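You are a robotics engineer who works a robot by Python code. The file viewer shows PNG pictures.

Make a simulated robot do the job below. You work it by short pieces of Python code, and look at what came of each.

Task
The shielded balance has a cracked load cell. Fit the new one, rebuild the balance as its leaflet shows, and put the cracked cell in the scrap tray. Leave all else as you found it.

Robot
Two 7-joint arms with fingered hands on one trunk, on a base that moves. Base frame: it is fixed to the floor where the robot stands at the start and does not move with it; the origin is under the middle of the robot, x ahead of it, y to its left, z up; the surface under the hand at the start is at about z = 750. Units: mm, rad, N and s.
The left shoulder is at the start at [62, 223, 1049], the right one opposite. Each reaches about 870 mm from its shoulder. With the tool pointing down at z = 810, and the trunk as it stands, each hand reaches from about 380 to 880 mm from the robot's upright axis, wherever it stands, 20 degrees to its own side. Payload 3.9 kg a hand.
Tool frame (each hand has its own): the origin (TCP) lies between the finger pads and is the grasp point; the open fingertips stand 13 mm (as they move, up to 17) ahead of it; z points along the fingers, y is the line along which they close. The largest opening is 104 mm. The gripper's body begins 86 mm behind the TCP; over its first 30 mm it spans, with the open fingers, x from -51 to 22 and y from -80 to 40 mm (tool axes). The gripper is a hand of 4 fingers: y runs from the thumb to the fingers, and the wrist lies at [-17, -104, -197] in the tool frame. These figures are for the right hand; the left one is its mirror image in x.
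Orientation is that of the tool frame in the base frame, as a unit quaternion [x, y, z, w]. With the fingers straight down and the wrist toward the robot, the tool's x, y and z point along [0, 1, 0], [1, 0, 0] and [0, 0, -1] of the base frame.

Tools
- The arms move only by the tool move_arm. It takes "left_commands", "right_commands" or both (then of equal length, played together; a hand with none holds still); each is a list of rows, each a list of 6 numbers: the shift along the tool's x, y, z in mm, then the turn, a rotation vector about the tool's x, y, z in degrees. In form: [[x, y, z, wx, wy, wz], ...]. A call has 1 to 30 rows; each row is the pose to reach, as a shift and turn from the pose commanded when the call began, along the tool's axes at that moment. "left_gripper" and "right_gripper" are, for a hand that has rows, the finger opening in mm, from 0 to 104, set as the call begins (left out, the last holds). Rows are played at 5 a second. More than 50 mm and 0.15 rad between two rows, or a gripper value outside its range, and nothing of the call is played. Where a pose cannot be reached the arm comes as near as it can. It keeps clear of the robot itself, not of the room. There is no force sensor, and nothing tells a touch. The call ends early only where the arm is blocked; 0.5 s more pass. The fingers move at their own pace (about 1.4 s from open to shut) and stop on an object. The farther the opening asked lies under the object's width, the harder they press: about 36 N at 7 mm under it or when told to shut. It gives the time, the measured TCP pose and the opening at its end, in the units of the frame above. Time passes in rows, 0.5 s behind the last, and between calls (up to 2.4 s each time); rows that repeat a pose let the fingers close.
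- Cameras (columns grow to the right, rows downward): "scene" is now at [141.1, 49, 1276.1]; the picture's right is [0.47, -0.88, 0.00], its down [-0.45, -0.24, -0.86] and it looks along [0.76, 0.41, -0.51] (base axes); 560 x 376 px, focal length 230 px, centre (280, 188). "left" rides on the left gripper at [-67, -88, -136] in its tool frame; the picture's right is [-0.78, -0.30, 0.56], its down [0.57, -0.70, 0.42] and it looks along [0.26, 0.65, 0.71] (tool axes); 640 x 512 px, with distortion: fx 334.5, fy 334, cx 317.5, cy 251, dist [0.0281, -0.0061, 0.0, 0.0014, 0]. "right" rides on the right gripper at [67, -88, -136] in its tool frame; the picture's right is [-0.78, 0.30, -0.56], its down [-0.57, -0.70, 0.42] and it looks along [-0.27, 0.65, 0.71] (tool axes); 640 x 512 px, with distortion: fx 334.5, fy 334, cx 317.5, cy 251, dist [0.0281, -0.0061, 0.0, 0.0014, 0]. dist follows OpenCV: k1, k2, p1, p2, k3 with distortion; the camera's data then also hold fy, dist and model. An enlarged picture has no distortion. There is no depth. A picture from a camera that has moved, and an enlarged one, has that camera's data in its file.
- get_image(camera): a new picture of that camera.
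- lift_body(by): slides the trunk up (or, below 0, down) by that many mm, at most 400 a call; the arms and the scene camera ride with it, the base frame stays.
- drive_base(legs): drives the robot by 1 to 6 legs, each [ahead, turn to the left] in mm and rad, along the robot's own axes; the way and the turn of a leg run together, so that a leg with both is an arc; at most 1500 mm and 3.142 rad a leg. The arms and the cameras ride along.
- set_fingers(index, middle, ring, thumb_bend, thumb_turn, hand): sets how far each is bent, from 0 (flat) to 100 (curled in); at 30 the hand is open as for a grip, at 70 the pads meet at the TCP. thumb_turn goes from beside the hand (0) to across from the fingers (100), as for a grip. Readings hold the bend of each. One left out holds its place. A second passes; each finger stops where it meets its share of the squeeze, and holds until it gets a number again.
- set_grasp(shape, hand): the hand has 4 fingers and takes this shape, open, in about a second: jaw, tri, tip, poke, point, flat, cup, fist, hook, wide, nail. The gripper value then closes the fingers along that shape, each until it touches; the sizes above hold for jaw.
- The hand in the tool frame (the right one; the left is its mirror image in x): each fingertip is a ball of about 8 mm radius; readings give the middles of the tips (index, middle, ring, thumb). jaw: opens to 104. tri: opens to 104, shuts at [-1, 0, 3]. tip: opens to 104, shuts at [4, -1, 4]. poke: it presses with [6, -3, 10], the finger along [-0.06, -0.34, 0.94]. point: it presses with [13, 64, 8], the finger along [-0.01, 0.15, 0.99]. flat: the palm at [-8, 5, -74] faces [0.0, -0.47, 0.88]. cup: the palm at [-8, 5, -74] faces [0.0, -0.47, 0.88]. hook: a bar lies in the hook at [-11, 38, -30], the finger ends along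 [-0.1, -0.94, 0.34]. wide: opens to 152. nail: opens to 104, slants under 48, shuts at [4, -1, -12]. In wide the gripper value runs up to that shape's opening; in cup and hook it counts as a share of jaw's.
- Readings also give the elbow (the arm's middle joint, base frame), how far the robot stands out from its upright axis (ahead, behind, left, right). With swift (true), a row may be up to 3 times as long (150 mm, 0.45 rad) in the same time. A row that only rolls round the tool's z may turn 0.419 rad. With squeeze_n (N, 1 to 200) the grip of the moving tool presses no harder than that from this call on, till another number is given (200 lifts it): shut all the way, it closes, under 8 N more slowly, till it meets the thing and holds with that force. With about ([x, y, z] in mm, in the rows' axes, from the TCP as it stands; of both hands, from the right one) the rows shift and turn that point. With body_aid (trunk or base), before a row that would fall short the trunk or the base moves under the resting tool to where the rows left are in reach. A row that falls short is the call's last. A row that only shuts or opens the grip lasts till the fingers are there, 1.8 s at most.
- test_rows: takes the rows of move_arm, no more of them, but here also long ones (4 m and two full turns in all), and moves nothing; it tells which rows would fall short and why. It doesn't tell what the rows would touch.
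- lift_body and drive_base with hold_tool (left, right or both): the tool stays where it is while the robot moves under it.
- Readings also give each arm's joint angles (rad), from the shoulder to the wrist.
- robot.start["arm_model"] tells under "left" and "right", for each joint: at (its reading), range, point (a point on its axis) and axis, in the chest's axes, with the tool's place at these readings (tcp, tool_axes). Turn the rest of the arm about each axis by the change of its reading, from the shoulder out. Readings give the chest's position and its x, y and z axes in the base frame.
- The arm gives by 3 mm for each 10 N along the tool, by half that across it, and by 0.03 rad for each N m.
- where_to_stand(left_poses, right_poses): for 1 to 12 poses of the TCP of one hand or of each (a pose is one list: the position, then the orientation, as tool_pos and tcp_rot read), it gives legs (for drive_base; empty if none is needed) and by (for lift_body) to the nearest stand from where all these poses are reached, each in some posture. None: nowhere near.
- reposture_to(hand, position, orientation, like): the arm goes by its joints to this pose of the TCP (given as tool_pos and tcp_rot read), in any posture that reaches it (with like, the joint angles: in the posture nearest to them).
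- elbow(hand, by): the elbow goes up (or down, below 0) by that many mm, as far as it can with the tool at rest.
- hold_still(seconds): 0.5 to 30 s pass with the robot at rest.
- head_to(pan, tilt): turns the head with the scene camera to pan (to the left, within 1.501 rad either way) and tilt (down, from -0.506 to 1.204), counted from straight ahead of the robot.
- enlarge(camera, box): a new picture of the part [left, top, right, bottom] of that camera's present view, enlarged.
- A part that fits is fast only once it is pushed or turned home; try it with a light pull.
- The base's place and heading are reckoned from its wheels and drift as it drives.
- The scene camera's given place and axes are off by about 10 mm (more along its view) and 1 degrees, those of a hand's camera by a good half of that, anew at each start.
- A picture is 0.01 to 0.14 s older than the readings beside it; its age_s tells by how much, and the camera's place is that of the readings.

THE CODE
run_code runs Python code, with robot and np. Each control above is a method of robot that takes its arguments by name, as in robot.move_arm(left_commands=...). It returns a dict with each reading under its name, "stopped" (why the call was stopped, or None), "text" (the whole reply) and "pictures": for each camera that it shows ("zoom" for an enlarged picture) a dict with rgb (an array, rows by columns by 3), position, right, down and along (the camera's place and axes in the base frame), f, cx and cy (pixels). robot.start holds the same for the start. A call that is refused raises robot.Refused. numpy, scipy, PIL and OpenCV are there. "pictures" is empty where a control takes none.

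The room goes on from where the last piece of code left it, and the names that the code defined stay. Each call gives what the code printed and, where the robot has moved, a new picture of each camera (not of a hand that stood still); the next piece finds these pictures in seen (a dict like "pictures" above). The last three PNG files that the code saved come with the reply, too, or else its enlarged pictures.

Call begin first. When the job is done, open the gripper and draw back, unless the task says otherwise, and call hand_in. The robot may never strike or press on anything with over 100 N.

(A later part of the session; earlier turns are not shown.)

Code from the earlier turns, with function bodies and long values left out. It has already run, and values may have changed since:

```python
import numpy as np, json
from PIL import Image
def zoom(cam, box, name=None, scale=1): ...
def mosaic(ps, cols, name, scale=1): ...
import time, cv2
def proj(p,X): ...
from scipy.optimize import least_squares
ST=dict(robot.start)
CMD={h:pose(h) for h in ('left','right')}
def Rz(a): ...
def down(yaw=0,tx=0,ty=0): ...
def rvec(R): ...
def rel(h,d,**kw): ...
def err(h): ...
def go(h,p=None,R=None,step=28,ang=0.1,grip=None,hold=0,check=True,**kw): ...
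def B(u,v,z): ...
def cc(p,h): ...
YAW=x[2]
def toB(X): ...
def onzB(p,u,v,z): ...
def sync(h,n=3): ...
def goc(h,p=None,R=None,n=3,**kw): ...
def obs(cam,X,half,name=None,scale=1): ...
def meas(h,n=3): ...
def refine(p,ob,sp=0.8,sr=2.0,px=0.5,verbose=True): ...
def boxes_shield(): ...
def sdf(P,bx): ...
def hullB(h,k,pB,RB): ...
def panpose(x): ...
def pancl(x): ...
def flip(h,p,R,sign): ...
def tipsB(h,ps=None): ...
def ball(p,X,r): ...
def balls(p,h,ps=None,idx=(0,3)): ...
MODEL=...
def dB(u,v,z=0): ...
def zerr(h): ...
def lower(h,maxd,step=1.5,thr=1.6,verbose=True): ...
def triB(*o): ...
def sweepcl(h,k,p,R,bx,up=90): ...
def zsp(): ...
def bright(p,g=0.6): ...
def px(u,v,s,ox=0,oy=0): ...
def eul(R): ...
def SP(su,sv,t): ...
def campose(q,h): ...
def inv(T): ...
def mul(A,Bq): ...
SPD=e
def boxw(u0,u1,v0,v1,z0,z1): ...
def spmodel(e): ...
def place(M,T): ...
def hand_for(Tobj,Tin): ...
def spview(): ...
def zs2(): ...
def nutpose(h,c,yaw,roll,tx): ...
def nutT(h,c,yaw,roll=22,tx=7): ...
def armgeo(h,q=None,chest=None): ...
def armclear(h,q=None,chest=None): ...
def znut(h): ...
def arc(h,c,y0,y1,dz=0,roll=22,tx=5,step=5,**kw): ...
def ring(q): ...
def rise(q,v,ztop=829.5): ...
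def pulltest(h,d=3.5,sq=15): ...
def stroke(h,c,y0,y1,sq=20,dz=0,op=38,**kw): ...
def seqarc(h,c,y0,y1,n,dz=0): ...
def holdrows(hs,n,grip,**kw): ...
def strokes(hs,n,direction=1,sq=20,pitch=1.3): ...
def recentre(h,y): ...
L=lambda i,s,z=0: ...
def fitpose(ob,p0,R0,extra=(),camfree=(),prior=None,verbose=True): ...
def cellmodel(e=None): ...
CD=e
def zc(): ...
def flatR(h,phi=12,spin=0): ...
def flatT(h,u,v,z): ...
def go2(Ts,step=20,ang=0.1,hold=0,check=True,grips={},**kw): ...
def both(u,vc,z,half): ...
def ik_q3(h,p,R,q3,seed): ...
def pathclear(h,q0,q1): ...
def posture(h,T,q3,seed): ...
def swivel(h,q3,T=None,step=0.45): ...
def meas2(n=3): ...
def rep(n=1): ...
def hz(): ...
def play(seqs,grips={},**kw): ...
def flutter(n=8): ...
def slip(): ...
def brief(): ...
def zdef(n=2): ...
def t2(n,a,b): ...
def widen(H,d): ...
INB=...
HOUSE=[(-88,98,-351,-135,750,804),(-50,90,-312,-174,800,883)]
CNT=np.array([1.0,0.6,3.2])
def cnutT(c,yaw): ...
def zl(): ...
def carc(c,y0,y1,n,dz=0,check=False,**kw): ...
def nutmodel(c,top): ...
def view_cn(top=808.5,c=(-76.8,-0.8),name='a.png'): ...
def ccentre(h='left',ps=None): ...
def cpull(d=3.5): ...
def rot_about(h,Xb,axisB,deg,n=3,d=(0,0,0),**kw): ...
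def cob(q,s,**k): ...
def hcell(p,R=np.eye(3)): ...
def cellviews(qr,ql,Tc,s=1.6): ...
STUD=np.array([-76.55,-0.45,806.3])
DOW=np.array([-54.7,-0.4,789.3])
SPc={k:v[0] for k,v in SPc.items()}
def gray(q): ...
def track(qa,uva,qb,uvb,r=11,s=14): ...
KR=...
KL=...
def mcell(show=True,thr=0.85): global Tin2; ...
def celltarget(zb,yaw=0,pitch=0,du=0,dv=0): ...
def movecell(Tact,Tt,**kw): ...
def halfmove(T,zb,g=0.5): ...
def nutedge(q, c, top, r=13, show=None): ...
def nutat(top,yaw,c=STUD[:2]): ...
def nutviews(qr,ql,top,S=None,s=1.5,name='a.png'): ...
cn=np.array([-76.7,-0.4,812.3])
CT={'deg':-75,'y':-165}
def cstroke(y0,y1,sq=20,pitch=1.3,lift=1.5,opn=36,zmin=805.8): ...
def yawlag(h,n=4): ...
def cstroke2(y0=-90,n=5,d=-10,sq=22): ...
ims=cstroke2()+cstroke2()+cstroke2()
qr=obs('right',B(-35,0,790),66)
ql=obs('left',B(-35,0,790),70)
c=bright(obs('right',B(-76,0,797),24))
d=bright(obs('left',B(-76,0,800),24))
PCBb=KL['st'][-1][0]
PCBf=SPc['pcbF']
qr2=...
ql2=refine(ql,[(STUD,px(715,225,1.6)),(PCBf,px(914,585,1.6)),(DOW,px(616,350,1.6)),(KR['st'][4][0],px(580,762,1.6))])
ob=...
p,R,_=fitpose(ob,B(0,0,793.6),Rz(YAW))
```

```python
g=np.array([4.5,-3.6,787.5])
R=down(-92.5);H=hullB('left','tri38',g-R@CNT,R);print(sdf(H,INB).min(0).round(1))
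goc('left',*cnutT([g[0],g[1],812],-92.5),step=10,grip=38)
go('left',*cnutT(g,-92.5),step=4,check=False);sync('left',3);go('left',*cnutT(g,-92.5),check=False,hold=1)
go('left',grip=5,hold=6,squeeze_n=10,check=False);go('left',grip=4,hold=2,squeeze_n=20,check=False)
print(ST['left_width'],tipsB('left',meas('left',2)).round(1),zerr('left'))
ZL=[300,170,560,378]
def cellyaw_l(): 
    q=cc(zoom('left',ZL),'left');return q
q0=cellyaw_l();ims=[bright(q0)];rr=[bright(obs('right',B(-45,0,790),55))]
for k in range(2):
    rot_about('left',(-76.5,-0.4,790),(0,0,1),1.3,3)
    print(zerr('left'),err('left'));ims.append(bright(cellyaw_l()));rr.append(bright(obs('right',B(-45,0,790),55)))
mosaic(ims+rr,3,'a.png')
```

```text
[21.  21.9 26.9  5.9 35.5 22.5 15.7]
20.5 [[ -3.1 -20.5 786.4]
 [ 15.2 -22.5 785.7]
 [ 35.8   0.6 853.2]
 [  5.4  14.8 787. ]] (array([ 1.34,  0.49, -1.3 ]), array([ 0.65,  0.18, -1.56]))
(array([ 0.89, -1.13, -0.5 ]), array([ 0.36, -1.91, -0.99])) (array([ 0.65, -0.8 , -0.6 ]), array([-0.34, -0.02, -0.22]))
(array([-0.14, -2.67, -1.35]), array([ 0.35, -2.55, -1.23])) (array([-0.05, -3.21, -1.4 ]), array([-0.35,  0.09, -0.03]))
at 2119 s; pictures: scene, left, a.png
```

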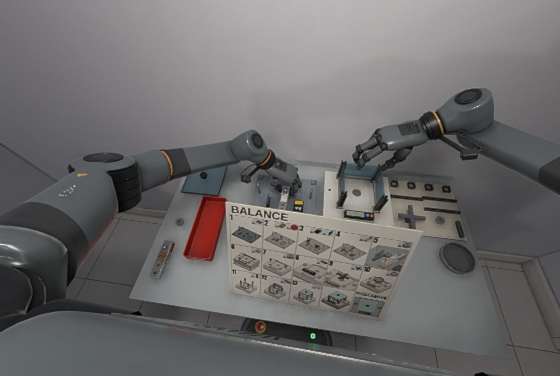

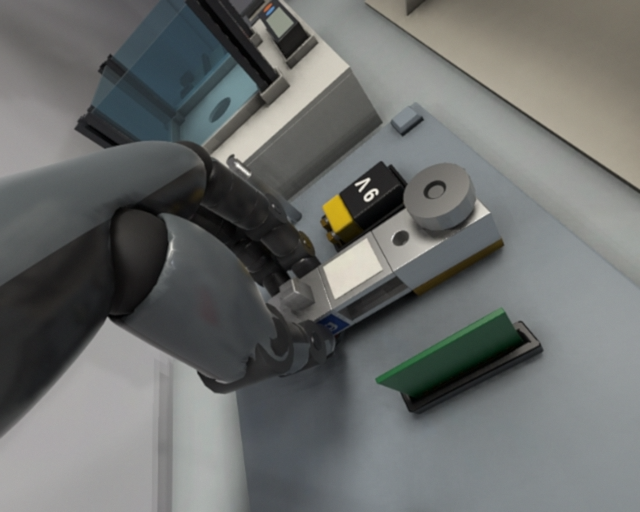

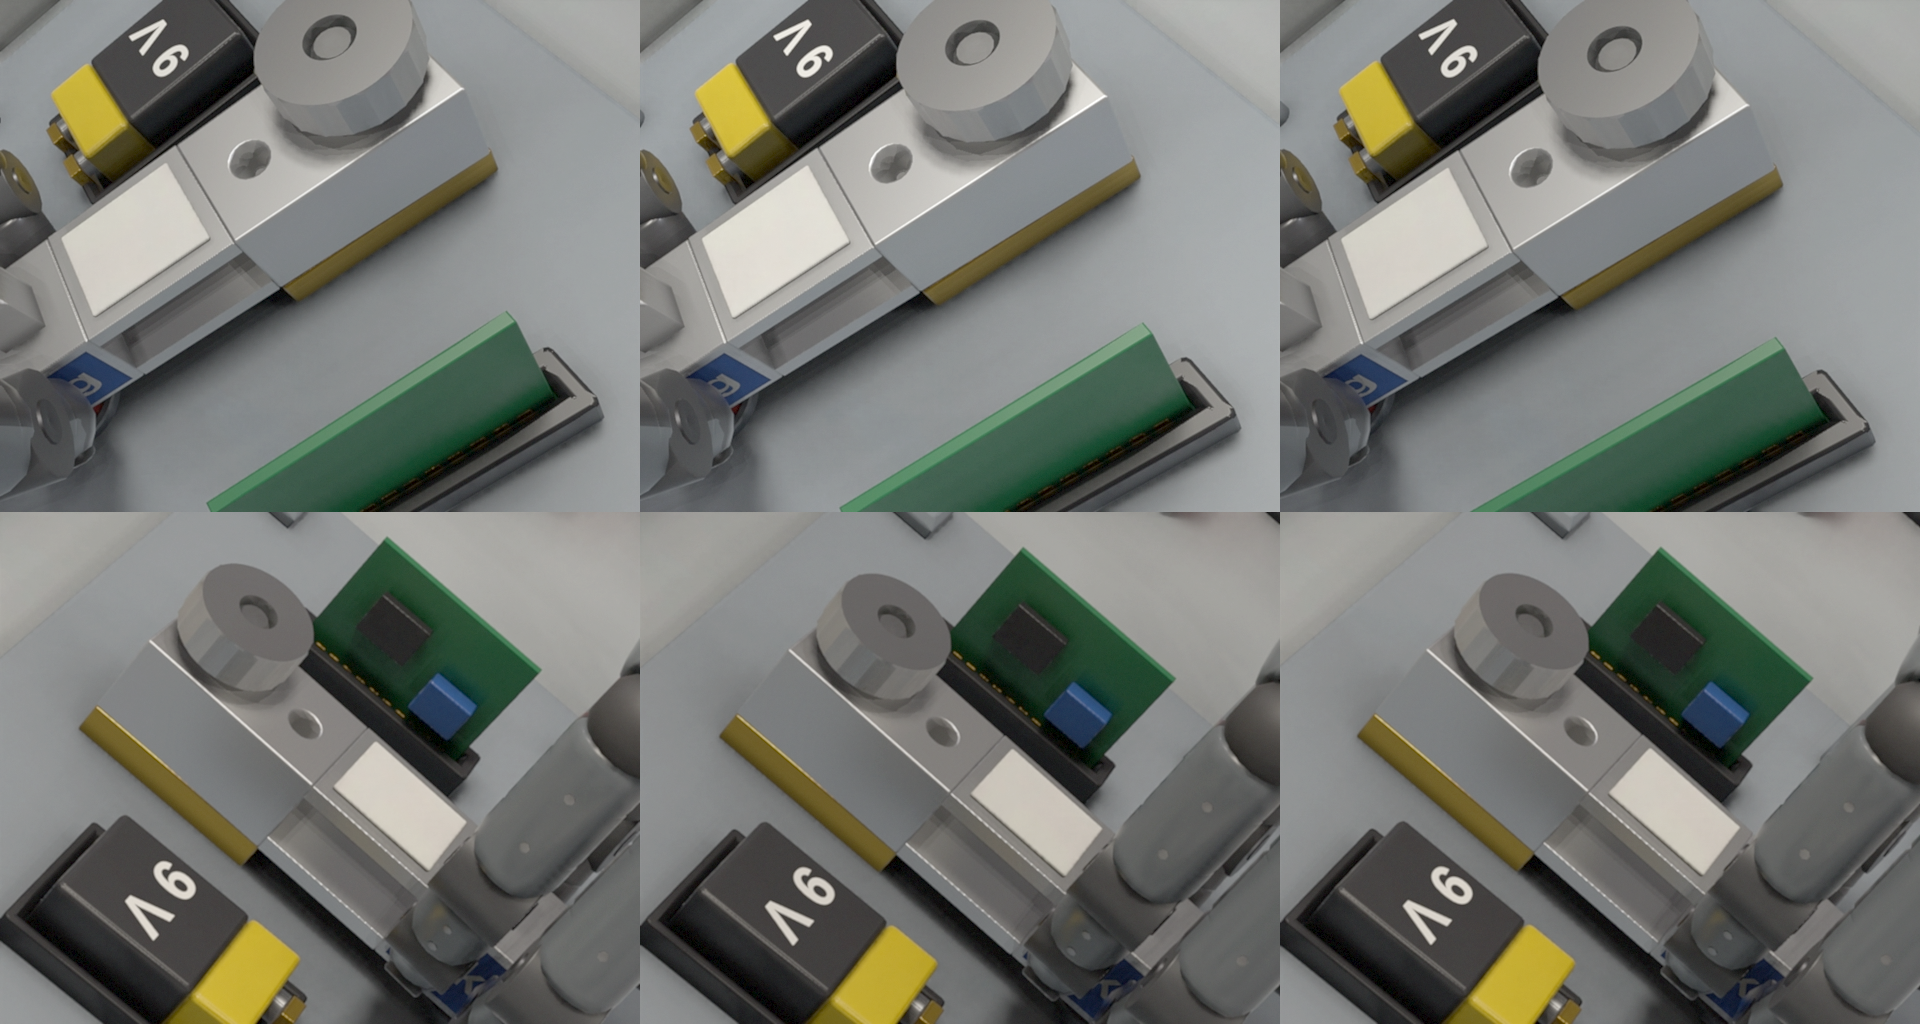

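```python
rot_about('left',(-76.5,-0.4,790),(0,0,1),-2.4,3)
go('left',grip=38,hold=5,check=False)
rel('left',(0,0,30),step=5,check=False);rel('left',(0,0,35),step=10)
print(SPD)
q=obs('right',B(20,-243,802),45,'a.png',1.6);qh=q
```

```text
[ 5.14  8.24 32.75  5.54]
at 2125 s; pictures: scene, left, a.png
```

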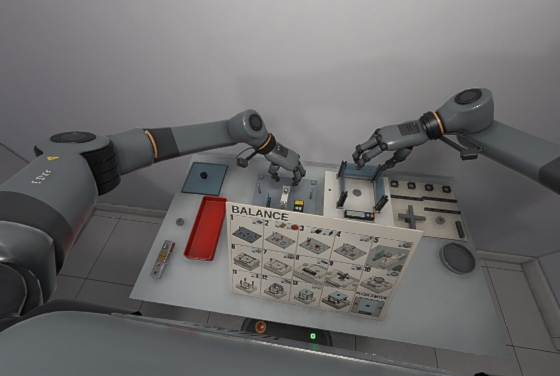

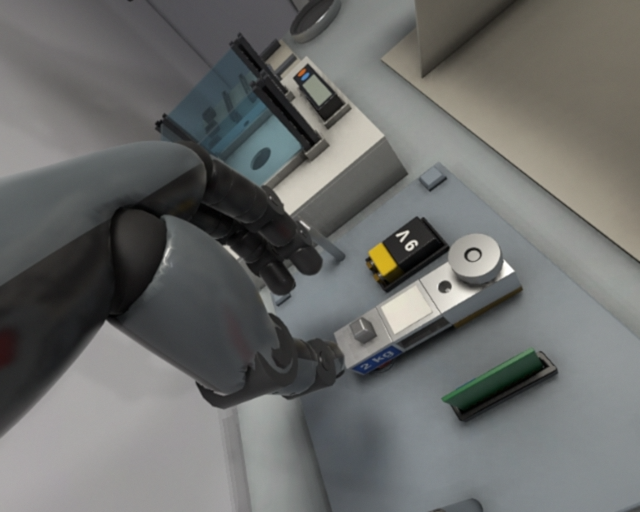

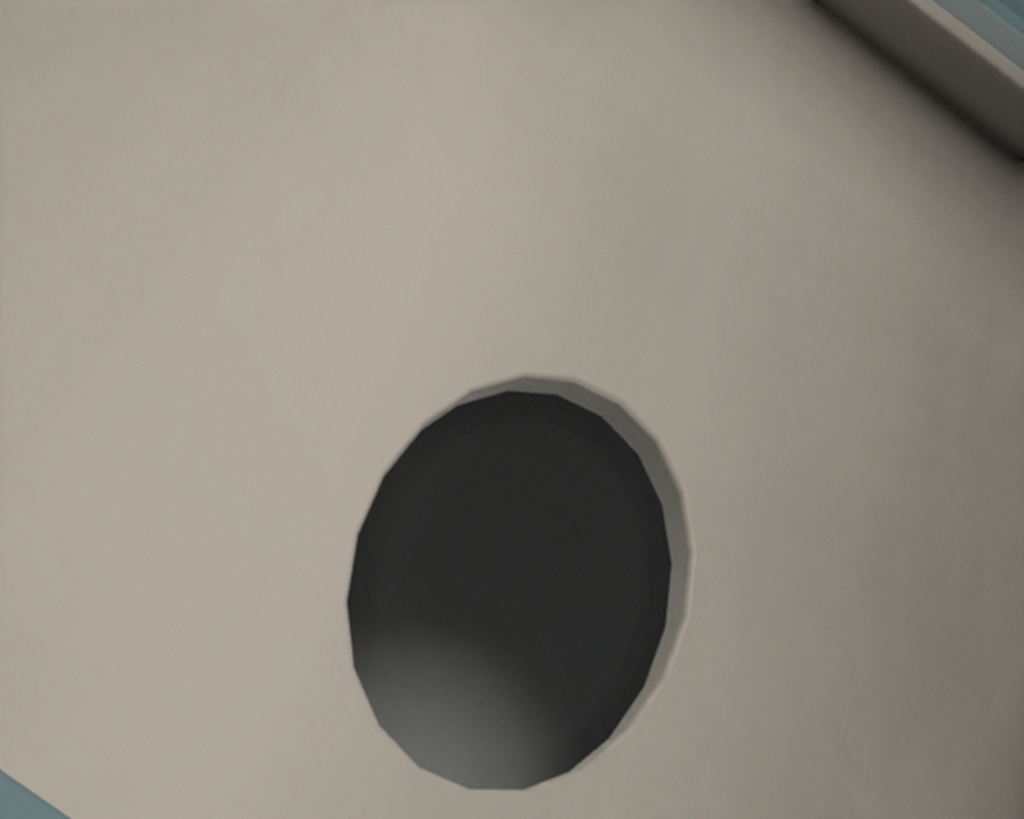

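```python
P=np.array([onzB(qh,*px(u,v,1.6),803)[:2] for u,v in [(525,375),(622,403),(682,489),(692,552),(669,675),(525,789),(469,788),(378,726),(347,603),(384,476),(420,431)]])
s=least_squares(lambda x:np.linalg.norm(P-x[:2],axis=1)-x[2],[20,-243,15]);print(s.x,s.fun.round(1))
for off in (0,2,3.5,4.5): print(off,np.hypot(8.24,8.24+off))
print(MODEL if len(str(MODEL))<1500 else len(MODEL), HOUSE)
```

```text
[  18.83 -241.27   15.11] [ 0.1 -0.1 -0.  -0.1  0.2 -0.1 -0.1  0.1  0.  -0.  -0.1]
0 11.653119753954304
2 13.143637243929094
3.5 14.343123788073504
4.5 15.17251462348941
8 [(-88, 98, -351, -135, 750, 804), (-50, 90, -312, -174, 800, 883)]
at 2125 s; pictures: none, as the robot has not moved
```

```python
goc('left',*cnutT([cn[0],cn[1],850],-120),step=15)
goc('left',*cnutT([cn[0],cn[1],820],-140),step=10)
QY=obs('right',B(-25,0,790),62)
Image.fromarray(bright(QY)['rgb']).resize((1280,1024),Image.BICUBIC).save('a.png')
```

```text
at 2131 s; pictures: scene, left, a.png
```

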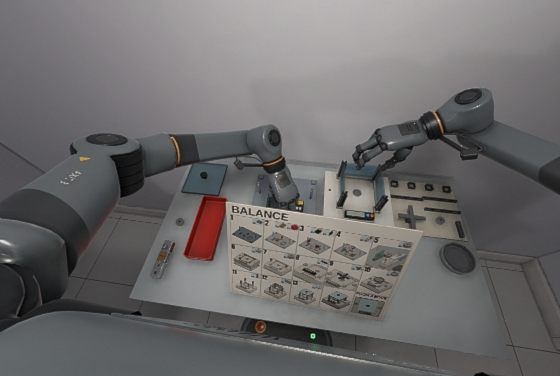

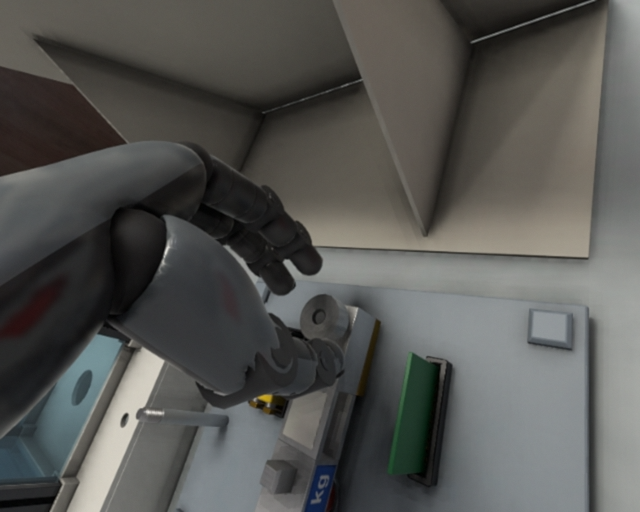

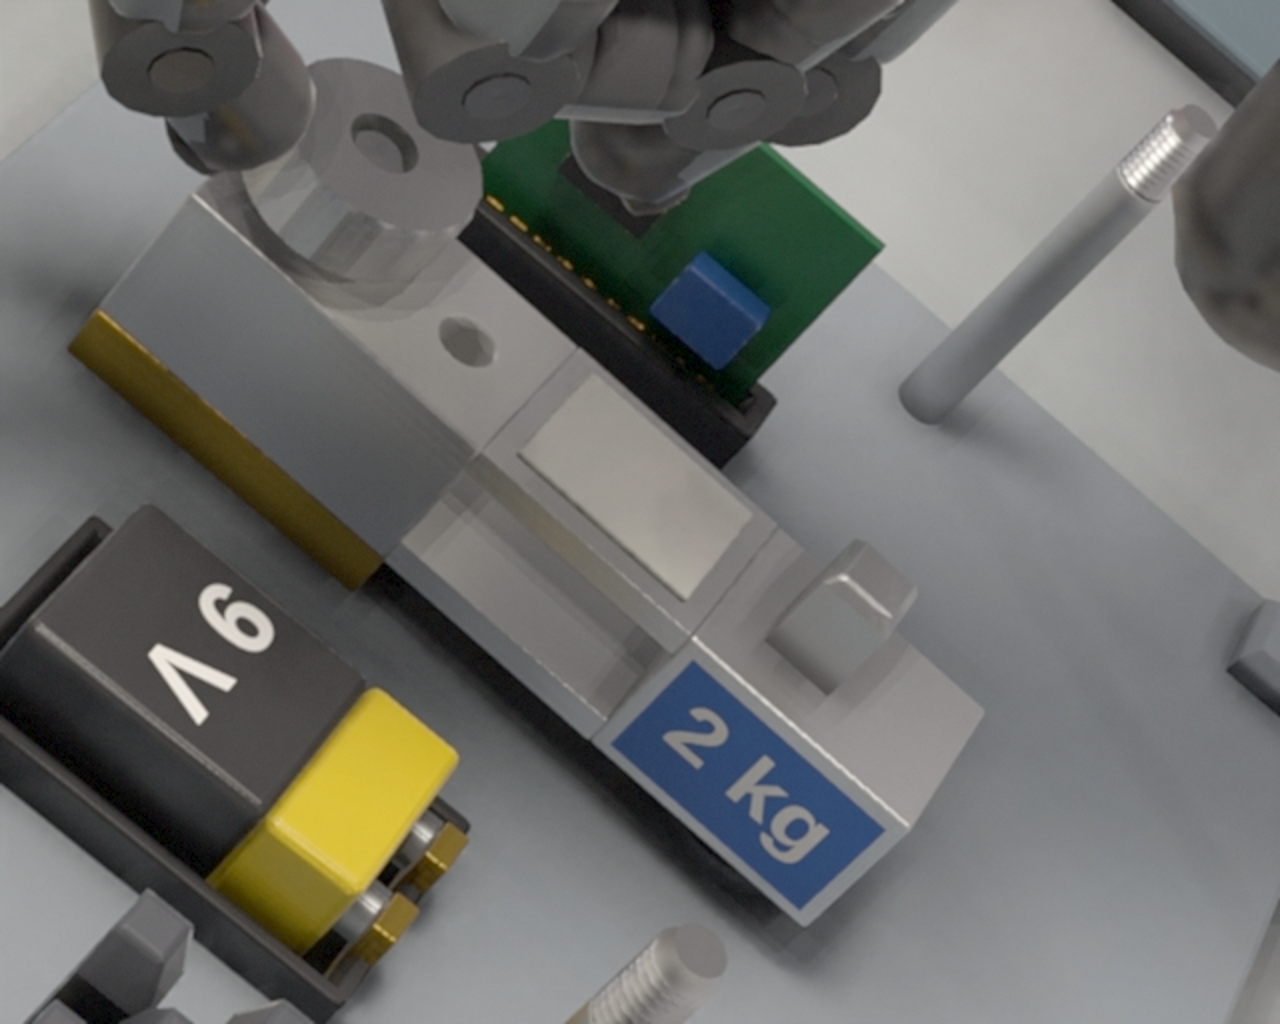

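```python
YS=[px(235,618,2),px(440,755,2),px(925,402,2),px(85,340,2)];YC=[px(695,740,2),px(790,825,2)]
Xl=B(5,-16,783);J=np.array([proj(QY,Xl+dB(*d))[0]-proj(QY,Xl)[0] for d in((1,0,0),(0,1,0),(0,0,1))]).T;print(J)
def cellv():
    q=obs('right',B(-25,0,790),62)
    ds=[track(QY,uv,q,uv,r=14,s=26) for uv in YS];d0=np.median([u-uv for (u,sc),uv in zip(ds,YS) if sc>0.8],0)
    dc=np.mean([track(QY,uv,q,uv+d0,r=18,s=30)[0]-uv for uv in YC],0)-d0
    return np.linalg.solve(J[:,:2],dc).round(2)
def cstroke3(y0,n,d,sq=24):
    ycur=CT.get('y',-90);go('left',grip=36,hold=2,check=False)
    m=max(1,int(np.ceil(abs(ycur-y0)/16)))
    play({'left':[cnutT(cn+[0,0,1.5],ycur+(y0-ycur)*i/m) for i in range(0,m+1)]+[cnutT(cn+[0,0,1.5],y0)]*2});CT['y']=y0
    sync('left',3);go('left',*cnutT(cn,y0),check=False,hold=1)
    go('left',grip=5,hold=4,squeeze_n=sq,check=False)
    out=[];lg=[]
    for k in range(n+1):
        if k: carc(cn,y0+d*(k-1),y0+d*k,2);CT['y']=y0+d*k;CT['deg']+=d
        q=bright(cc(zoom('left',[285,280,345,328]),'left'));out.append(cv2.resize(q['rgb'],(320,256),interpolation=cv2.INTER_AREA))
        e=campose(q,'left')[0]-CMD['left'][0];e=(e+err('left')[0])/2
        print(CT['deg'],'cell du,dv',cellv(),'hand err',e.round(1),ST['left_width'])
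        if not 10<ST['left_width']<24 or np.linalg.norm(e[:2])>3.6: break
    return out
cn=np.array([-76.7,-0.2,806.3]);CT={'deg':0,'y':-140}
go('left',*cnutT(cn+[0,0,1.5],-140),step=3,check=False)
ims=cstroke3(-140,5,10);mosaic(ims,6,'a.png')
```

```text
[[ 3.26  1.54  2.4 ]
 [ 2.72 -2.5  -2.3 ]]
0 cell du,dv [-0.03 -0.25] hand err [-0.7  1.2 -0.6] 16.0
10 cell du,dv [ 0.05 -0.16] hand err [-1.9  0.6 -0.6] 15.5
20 cell du,dv [ 0.12 -0.05] hand err [-2.2  0.2 -2.1] 15.5
30 cell du,dv [0.07 0.15] hand err [-2.5  1.1 -1.9] 15.6
40 cell du,dv [-0.    0.11] hand err [-1.1 -0.8 -1.2] 15.1
50 cell du,dv [0.13 0.31] hand err [-0.9 -0.6 -1.5] 15.1
at 2141 s; pictures: scene, left, a.png
```

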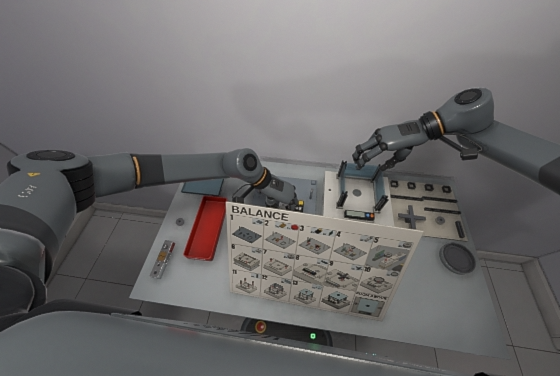

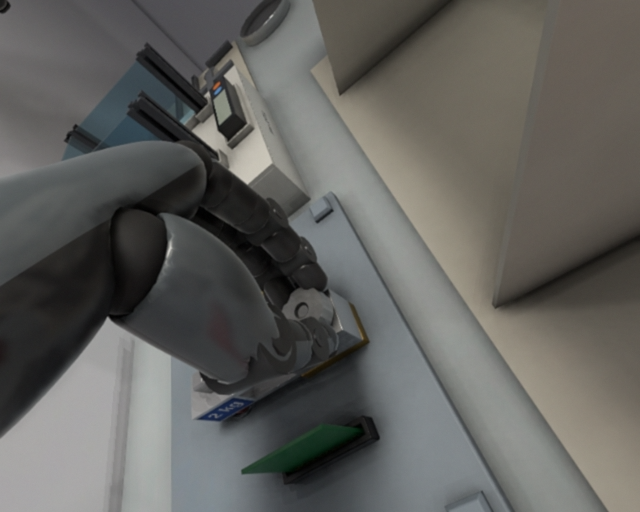

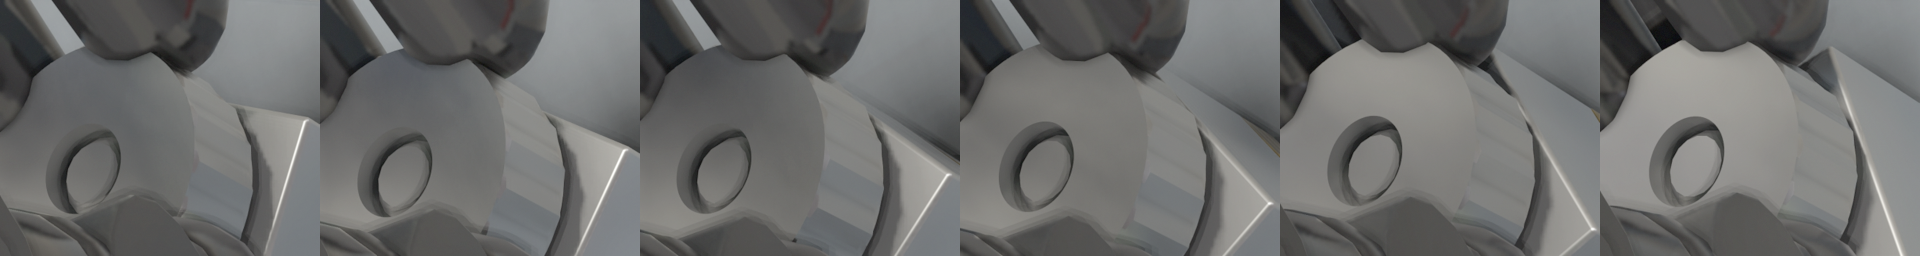

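```python
ims=cstroke3(-140,5,10)+cstroke3(-140,5,10);mosaic(ims,6,'a.png')
```

```text
50 cell du,dv [0.09 0.12] hand err [-0.8  1.  -0.2] 15.8
60 cell du,dv [0.11 0.23] hand err [-2.4  0.8 -1. ] 14.9
70 cell du,dv [0.19 0.31] hand err [-2.   0.9 -0.9] 14.6
80 cell du,dv [0.1  0.48] hand err [-1.3 -0.4 -0.7] 14.7
90 cell du,dv [0.13 0.6 ] hand err [-0.4 -0.2 -0.8] 14.6
100 cell du,dv [-0.35  0.43] hand err [ 0.4 -1.2 -1. ] 14.7
100 cell du,dv [0.1  0.55] hand err [ 0.5  1.7 -1.4] 16.2
110 cell du,dv [-0.49  0.55] hand err [-1.   1.8 -0.8] 15.8
120 cell du,dv [0.29 0.88] hand err [-0.8  1.2 -0.5] 15.9
130 cell du,dv [0.17 0.83] hand err [-1.3  0.9 -0.7] 16.0
140 cell du,dv [0.18 0.81] hand err [-1.9  0.3 -0.8] 16.1
150 cell du,dv [0.08 0.73] hand err [-1.9 -0.6 -1. ] 16.1
at 2162 s; pictures: scene, a.png
```

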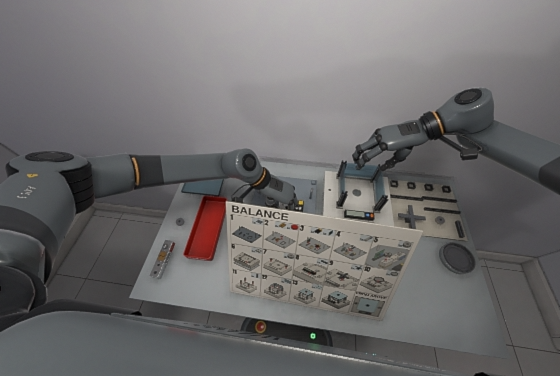

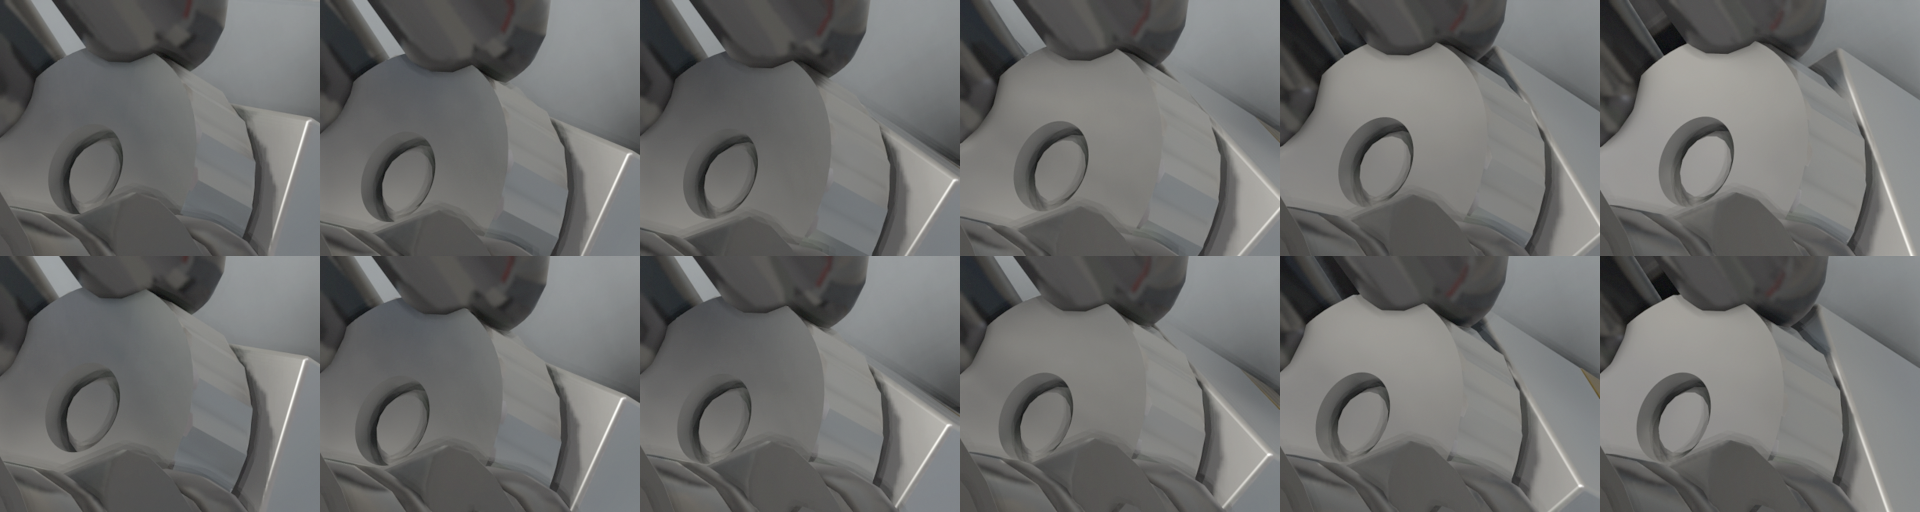

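```python
go('left',grip=38,hold=3,check=False)
rel('left',(0,0,20),step=4,check=False)
g=np.array([4.5,-2.6,787.8])
goc('left',*cnutT([g[0],g[1],830],-91.7),step=15)
print('before',cellv())
goc('left',*cnutT([g[0],g[1],812],-91.7),step=10,grip=38)
go('left',*cnutT(g,-91.7),step=4,check=False);sync('left',3);go('left',*cnutT(g,-91.7),check=False,hold=1)
go('left',grip=5,hold=6,squeeze_n=10,check=False);go('left',grip=4,hold=2,squeeze_n=16,check=False)
print(ST['left_width'],tipsB('left',meas('left',2)).round(1),zerr('left'))
YC2=[px(683,597,2),px(520,456,2)]
def cellv2():
    q=obs('right',B(-25,0,790),62)
    ds=[track(QY,uv,q,uv,r=14,s=26) for uv in YS];d0=np.median([u-uv for (u,sc),uv in zip(ds,YS) if sc>0.8],0)
    return [np.linalg.solve(J[:,:2],track(QY,uv,q,uv+d0,r=9,s=22)[0]-uv-d0).round(2) for uv in YC2]
print(cellv2())
for k in range(3):
    rot_about('left',(-76.5,-0.4,790),(0,0,1),1.1,3)
    z=zerr('left');print(((z[0]+z[1])/2).round(1),cellv2())
    if (z[0][1]+z[1][1])/2<-2.2: break
a=zoom('left',ZL,'a.png');b=obs('right',B(-25,0,790),62,'b.png')
```

```text
before [0.23 0.88]
22.3 [[ -5.9 -19.8 785.9]
 [ 14.2 -20.4 785.4]
 [ 33.    1.6 853.9]
 [  3.4  17.1 787.5]] (array([-0.66,  0.08, -1.55]), array([-1.5 ,  0.05, -1.84]))
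[array([0.08, 1.37]), array([-0.09,  0.46])]
[-1.2 -1.2 -1.2] [array([0.13, 2.06]), array([-0.02,  1.  ])]
[-1.2 -0.7 -1.7] [array([0.27, 3.09]), array([0.22, 1.59])]
[-1.5 -0.7 -1.5] [array([0.63, 3.96]), array([0.36, 1.99])]
at 2181 s; pictures: scene, left, a.png, b.png
```

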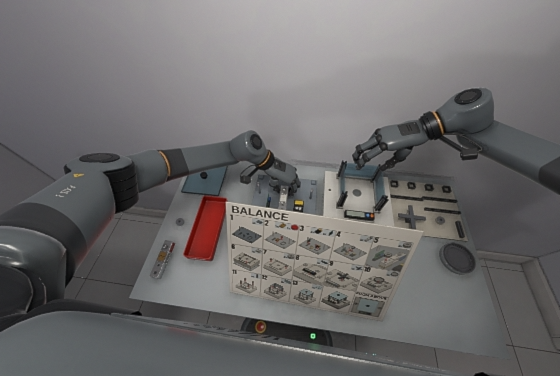

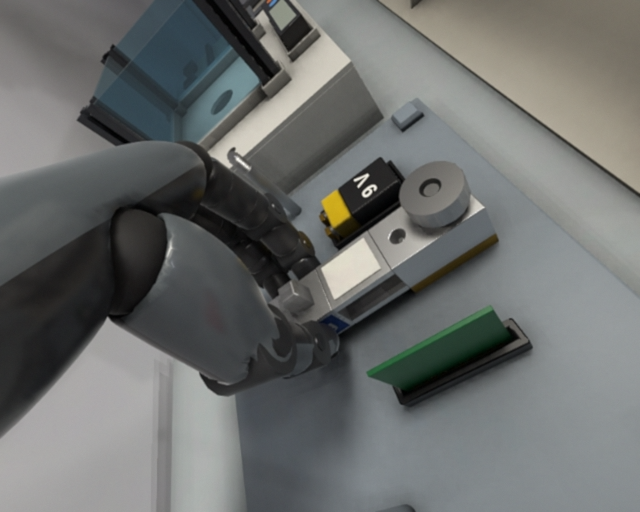

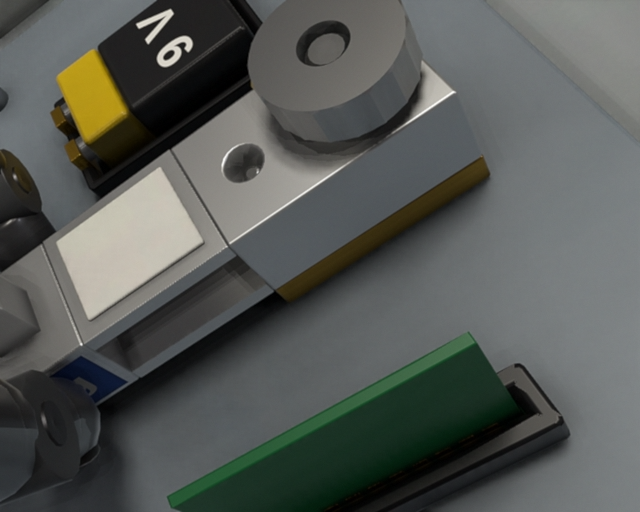

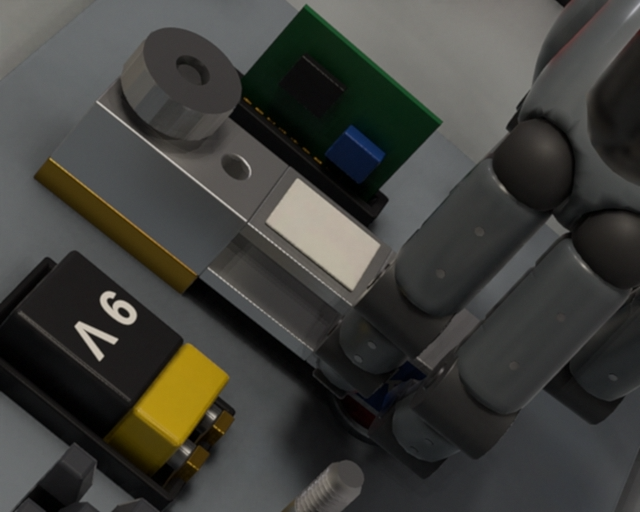

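```python
go('left',grip=38,hold=5,check=False)
rel('left',(0,0,25),step=5,check=False)
goc('left',*cnutT([cn[0],cn[1],830],-90),step=15);print('released',cellv())
go('left',*cnutT(cn+[0,0,1.5],-90),step=4,check=False);CT['y']=-90
ims=cstroke3(-90,5,-10)+cstroke3(-90,5,-10);mosaic(ims,6,'a.png')
```

```text
released [0.84 5.3 ]
150 cell du,dv [0.87 5.13] hand err [-0.1  0.2  0.5] 15.5
140 cell du,dv [0.86 5.  ] hand err [-0.1  0.2  0.8] 15.4
130 cell du,dv [0.85 4.83] hand err [-0.5  0.2  1.3] 15.3
120 cell du,dv [0.93 4.93] hand err [0.1 1.  1.1] 15.2
110 cell du,dv [0.79 4.64] hand err [-0.1  0.7  0.8] 15.0
100 cell du,dv [0.84 4.58] hand err [0.9 0.6 0.5] 15.9
100 cell du,dv [0.84 4.64] hand err [0.5 1.2 0.9] 18.3
90 cell du,dv [0.91 4.47] hand err [0.6 1.  0.7] 17.8
80 cell du,dv [0.89 4.37] hand err [0.2 1.2 0.1] 18.3
70 cell du,dv [0.93 4.37] hand err [0.2 1.  0.7] 17.8
60 cell du,dv [0.84 4.24] hand err [0.4 0.  0.6] 17.7
50 cell du,dv [0.77 4.03] hand err [0.5 0.8 1.5] 17.6
at 2208 s; pictures: scene, left, a.png
```

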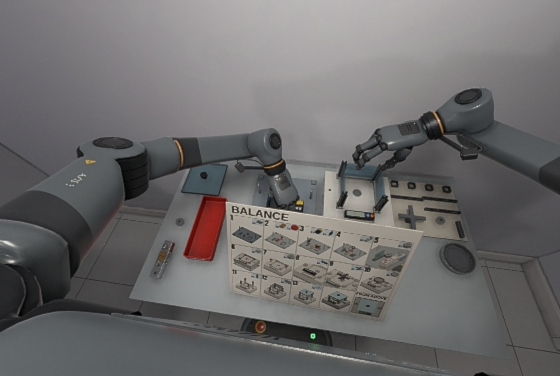

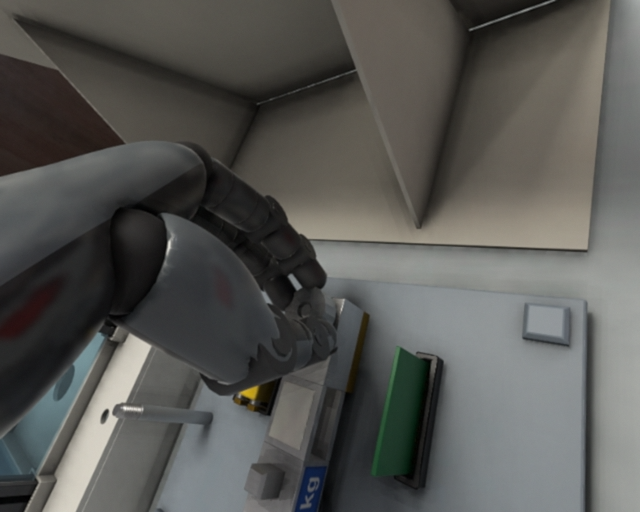

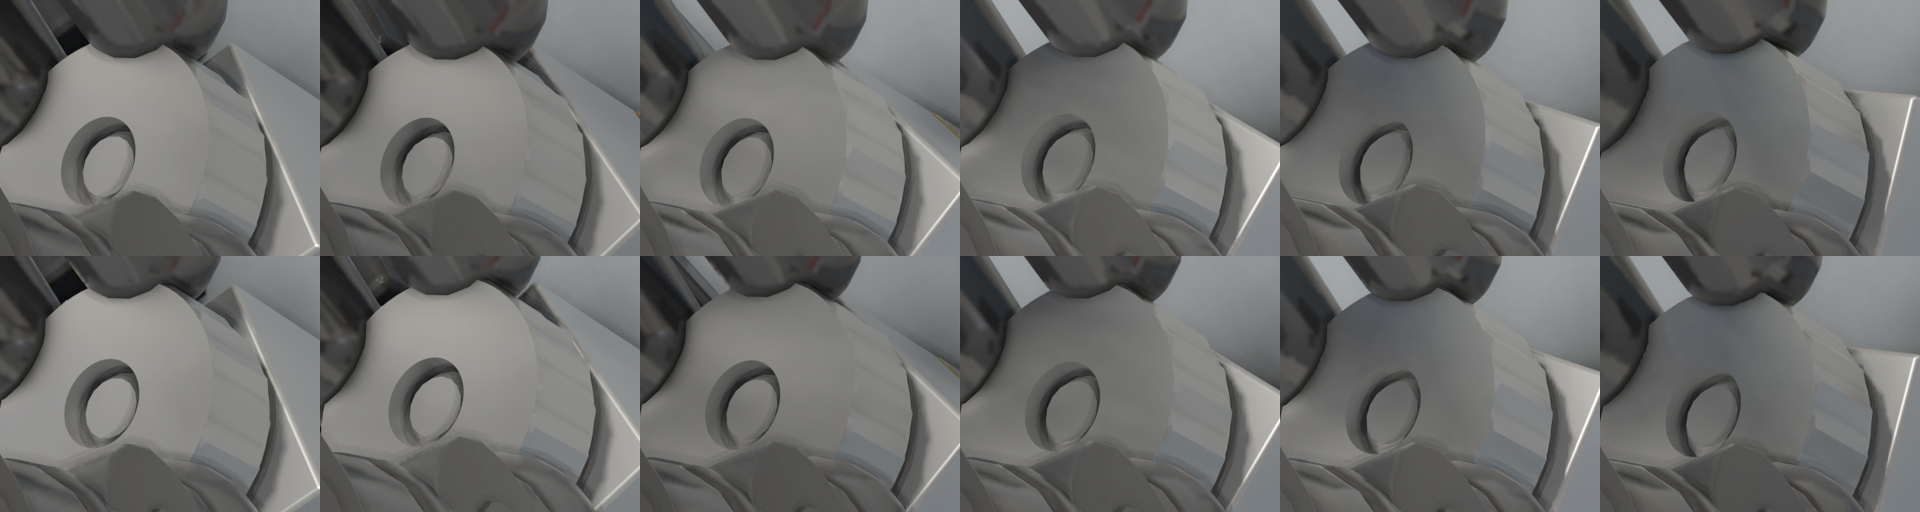

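```python
cn[2]=805.8
ims=cstroke3(-90,5,-10,26);print();ims+=[ims[-1]*0]*(6-len(ims));ims+=cstroke3(-90,5,-10,26);mosaic(ims,6,'a.png')
```

```text
50 cell du,dv [0.85 4.19] hand err [ 0.2 -0.3  1.1] 16.9
40 cell du,dv [0.91 4.14] hand err [1.2 0.2 0.7] 15.8
30 cell du,dv [0.86 3.89] hand err [ 1.3 -0.3  0.8] 16.1
20 cell du,dv [0.91 3.86] hand err [ 2.  -1.   0.9] 15.7
10 cell du,dv [0.79 3.72] hand err [ 0.8 -0.1  1. ] 15.7
0 cell du,dv [0.74 3.57] hand err [ 0.9 -1.   1.7] 15.8

0 cell du,dv [0.73 3.65] hand err [ 0.1  0.7 -1.4] 18.8
-10 cell du,dv [0.75 3.62] hand err [ 1.2  0.6 -0.8] 18.9
-20 cell du,dv [0.79 3.5 ] hand err [ 2.   0.1 -0.8] 17.8
-30 cell du,dv [0.84 3.51] hand err [ 2.7  1.1 -1.3] 18.2
-40 cell du,dv [0.79 3.47] hand err [-2.   2.7 -1.2] 19.1
-50 cell du,dv [0.78 3.38] hand err [-0.1  2.7 -1.5] 18.9
at 2231 s; pictures: scene, a.png
```

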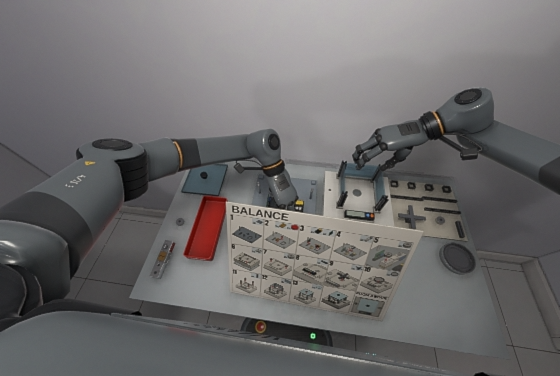

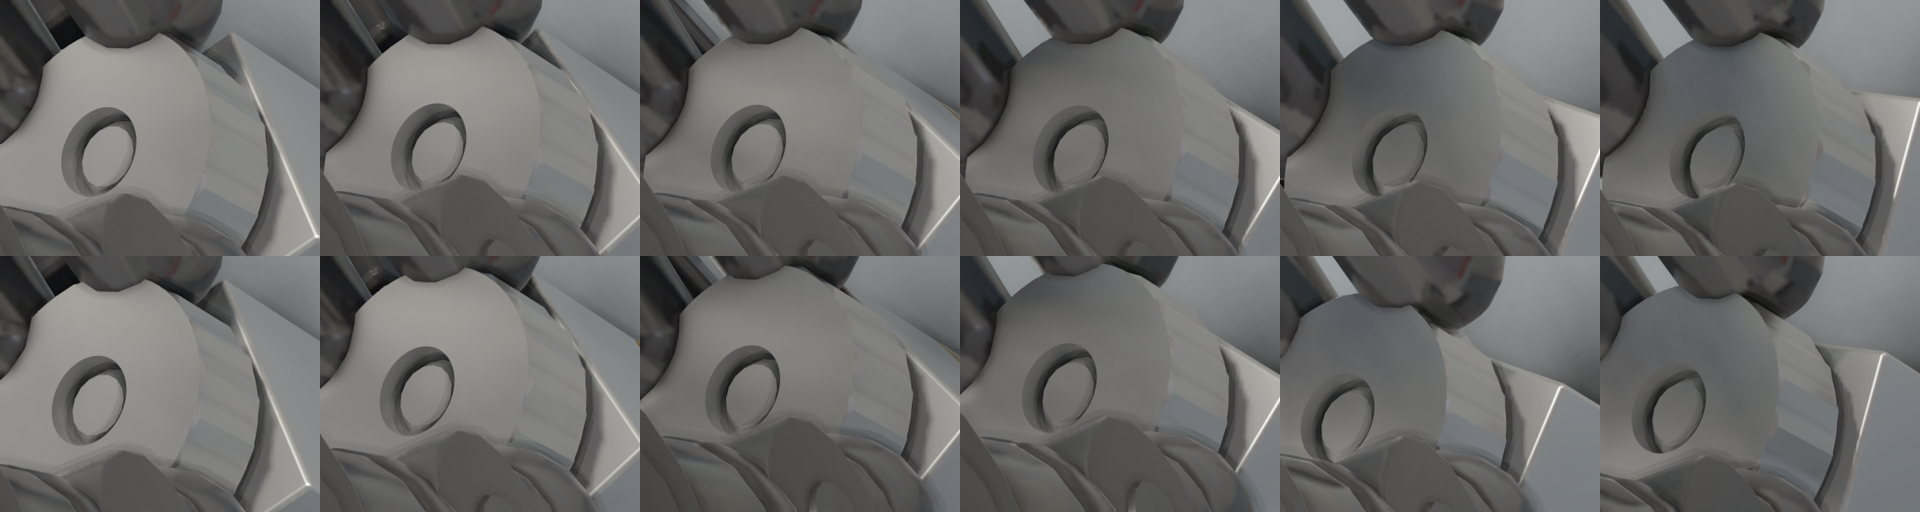

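```python
ims=cstroke3(-90,3,-10,34);mosaic(ims,4,'c.png')
go('left',grip=38,hold=4,squeeze_n=20,check=False)
rel('left',(0,0,20),step=4,check=False);print(err('left'),cellv())
goc('left',*cnutT([4,-0.5,850],-90),step=15)
qr=obs('right',B(-35,0,790),66);ql=obs('left',B(-35,0,790),70)
cellviews(qr,ql,(B(-0.5,-0.4,793.6),Rz(YAW)))
```

```text
-50 cell du,dv [0.73 3.55] hand err [-2.   0.9 -2. ] 14.1
-60 cell du,dv [0.81 3.53] hand err [-0.6  1.2 -0.7] 14.1
-70 cell du,dv [0.89 3.42] hand err [-0.   0.2 -0.7] 13.8
-80 cell du,dv [0.84 3.35] hand err [-0.1 -0.7  0.1] 13.4
(array([-0.52,  1.15,  0.7 ]), array([ 0.05,  0.22, -0.36])) [0.19 3.44]
at 2248 s; pictures: scene, left, c.png, a.png, b.png
```

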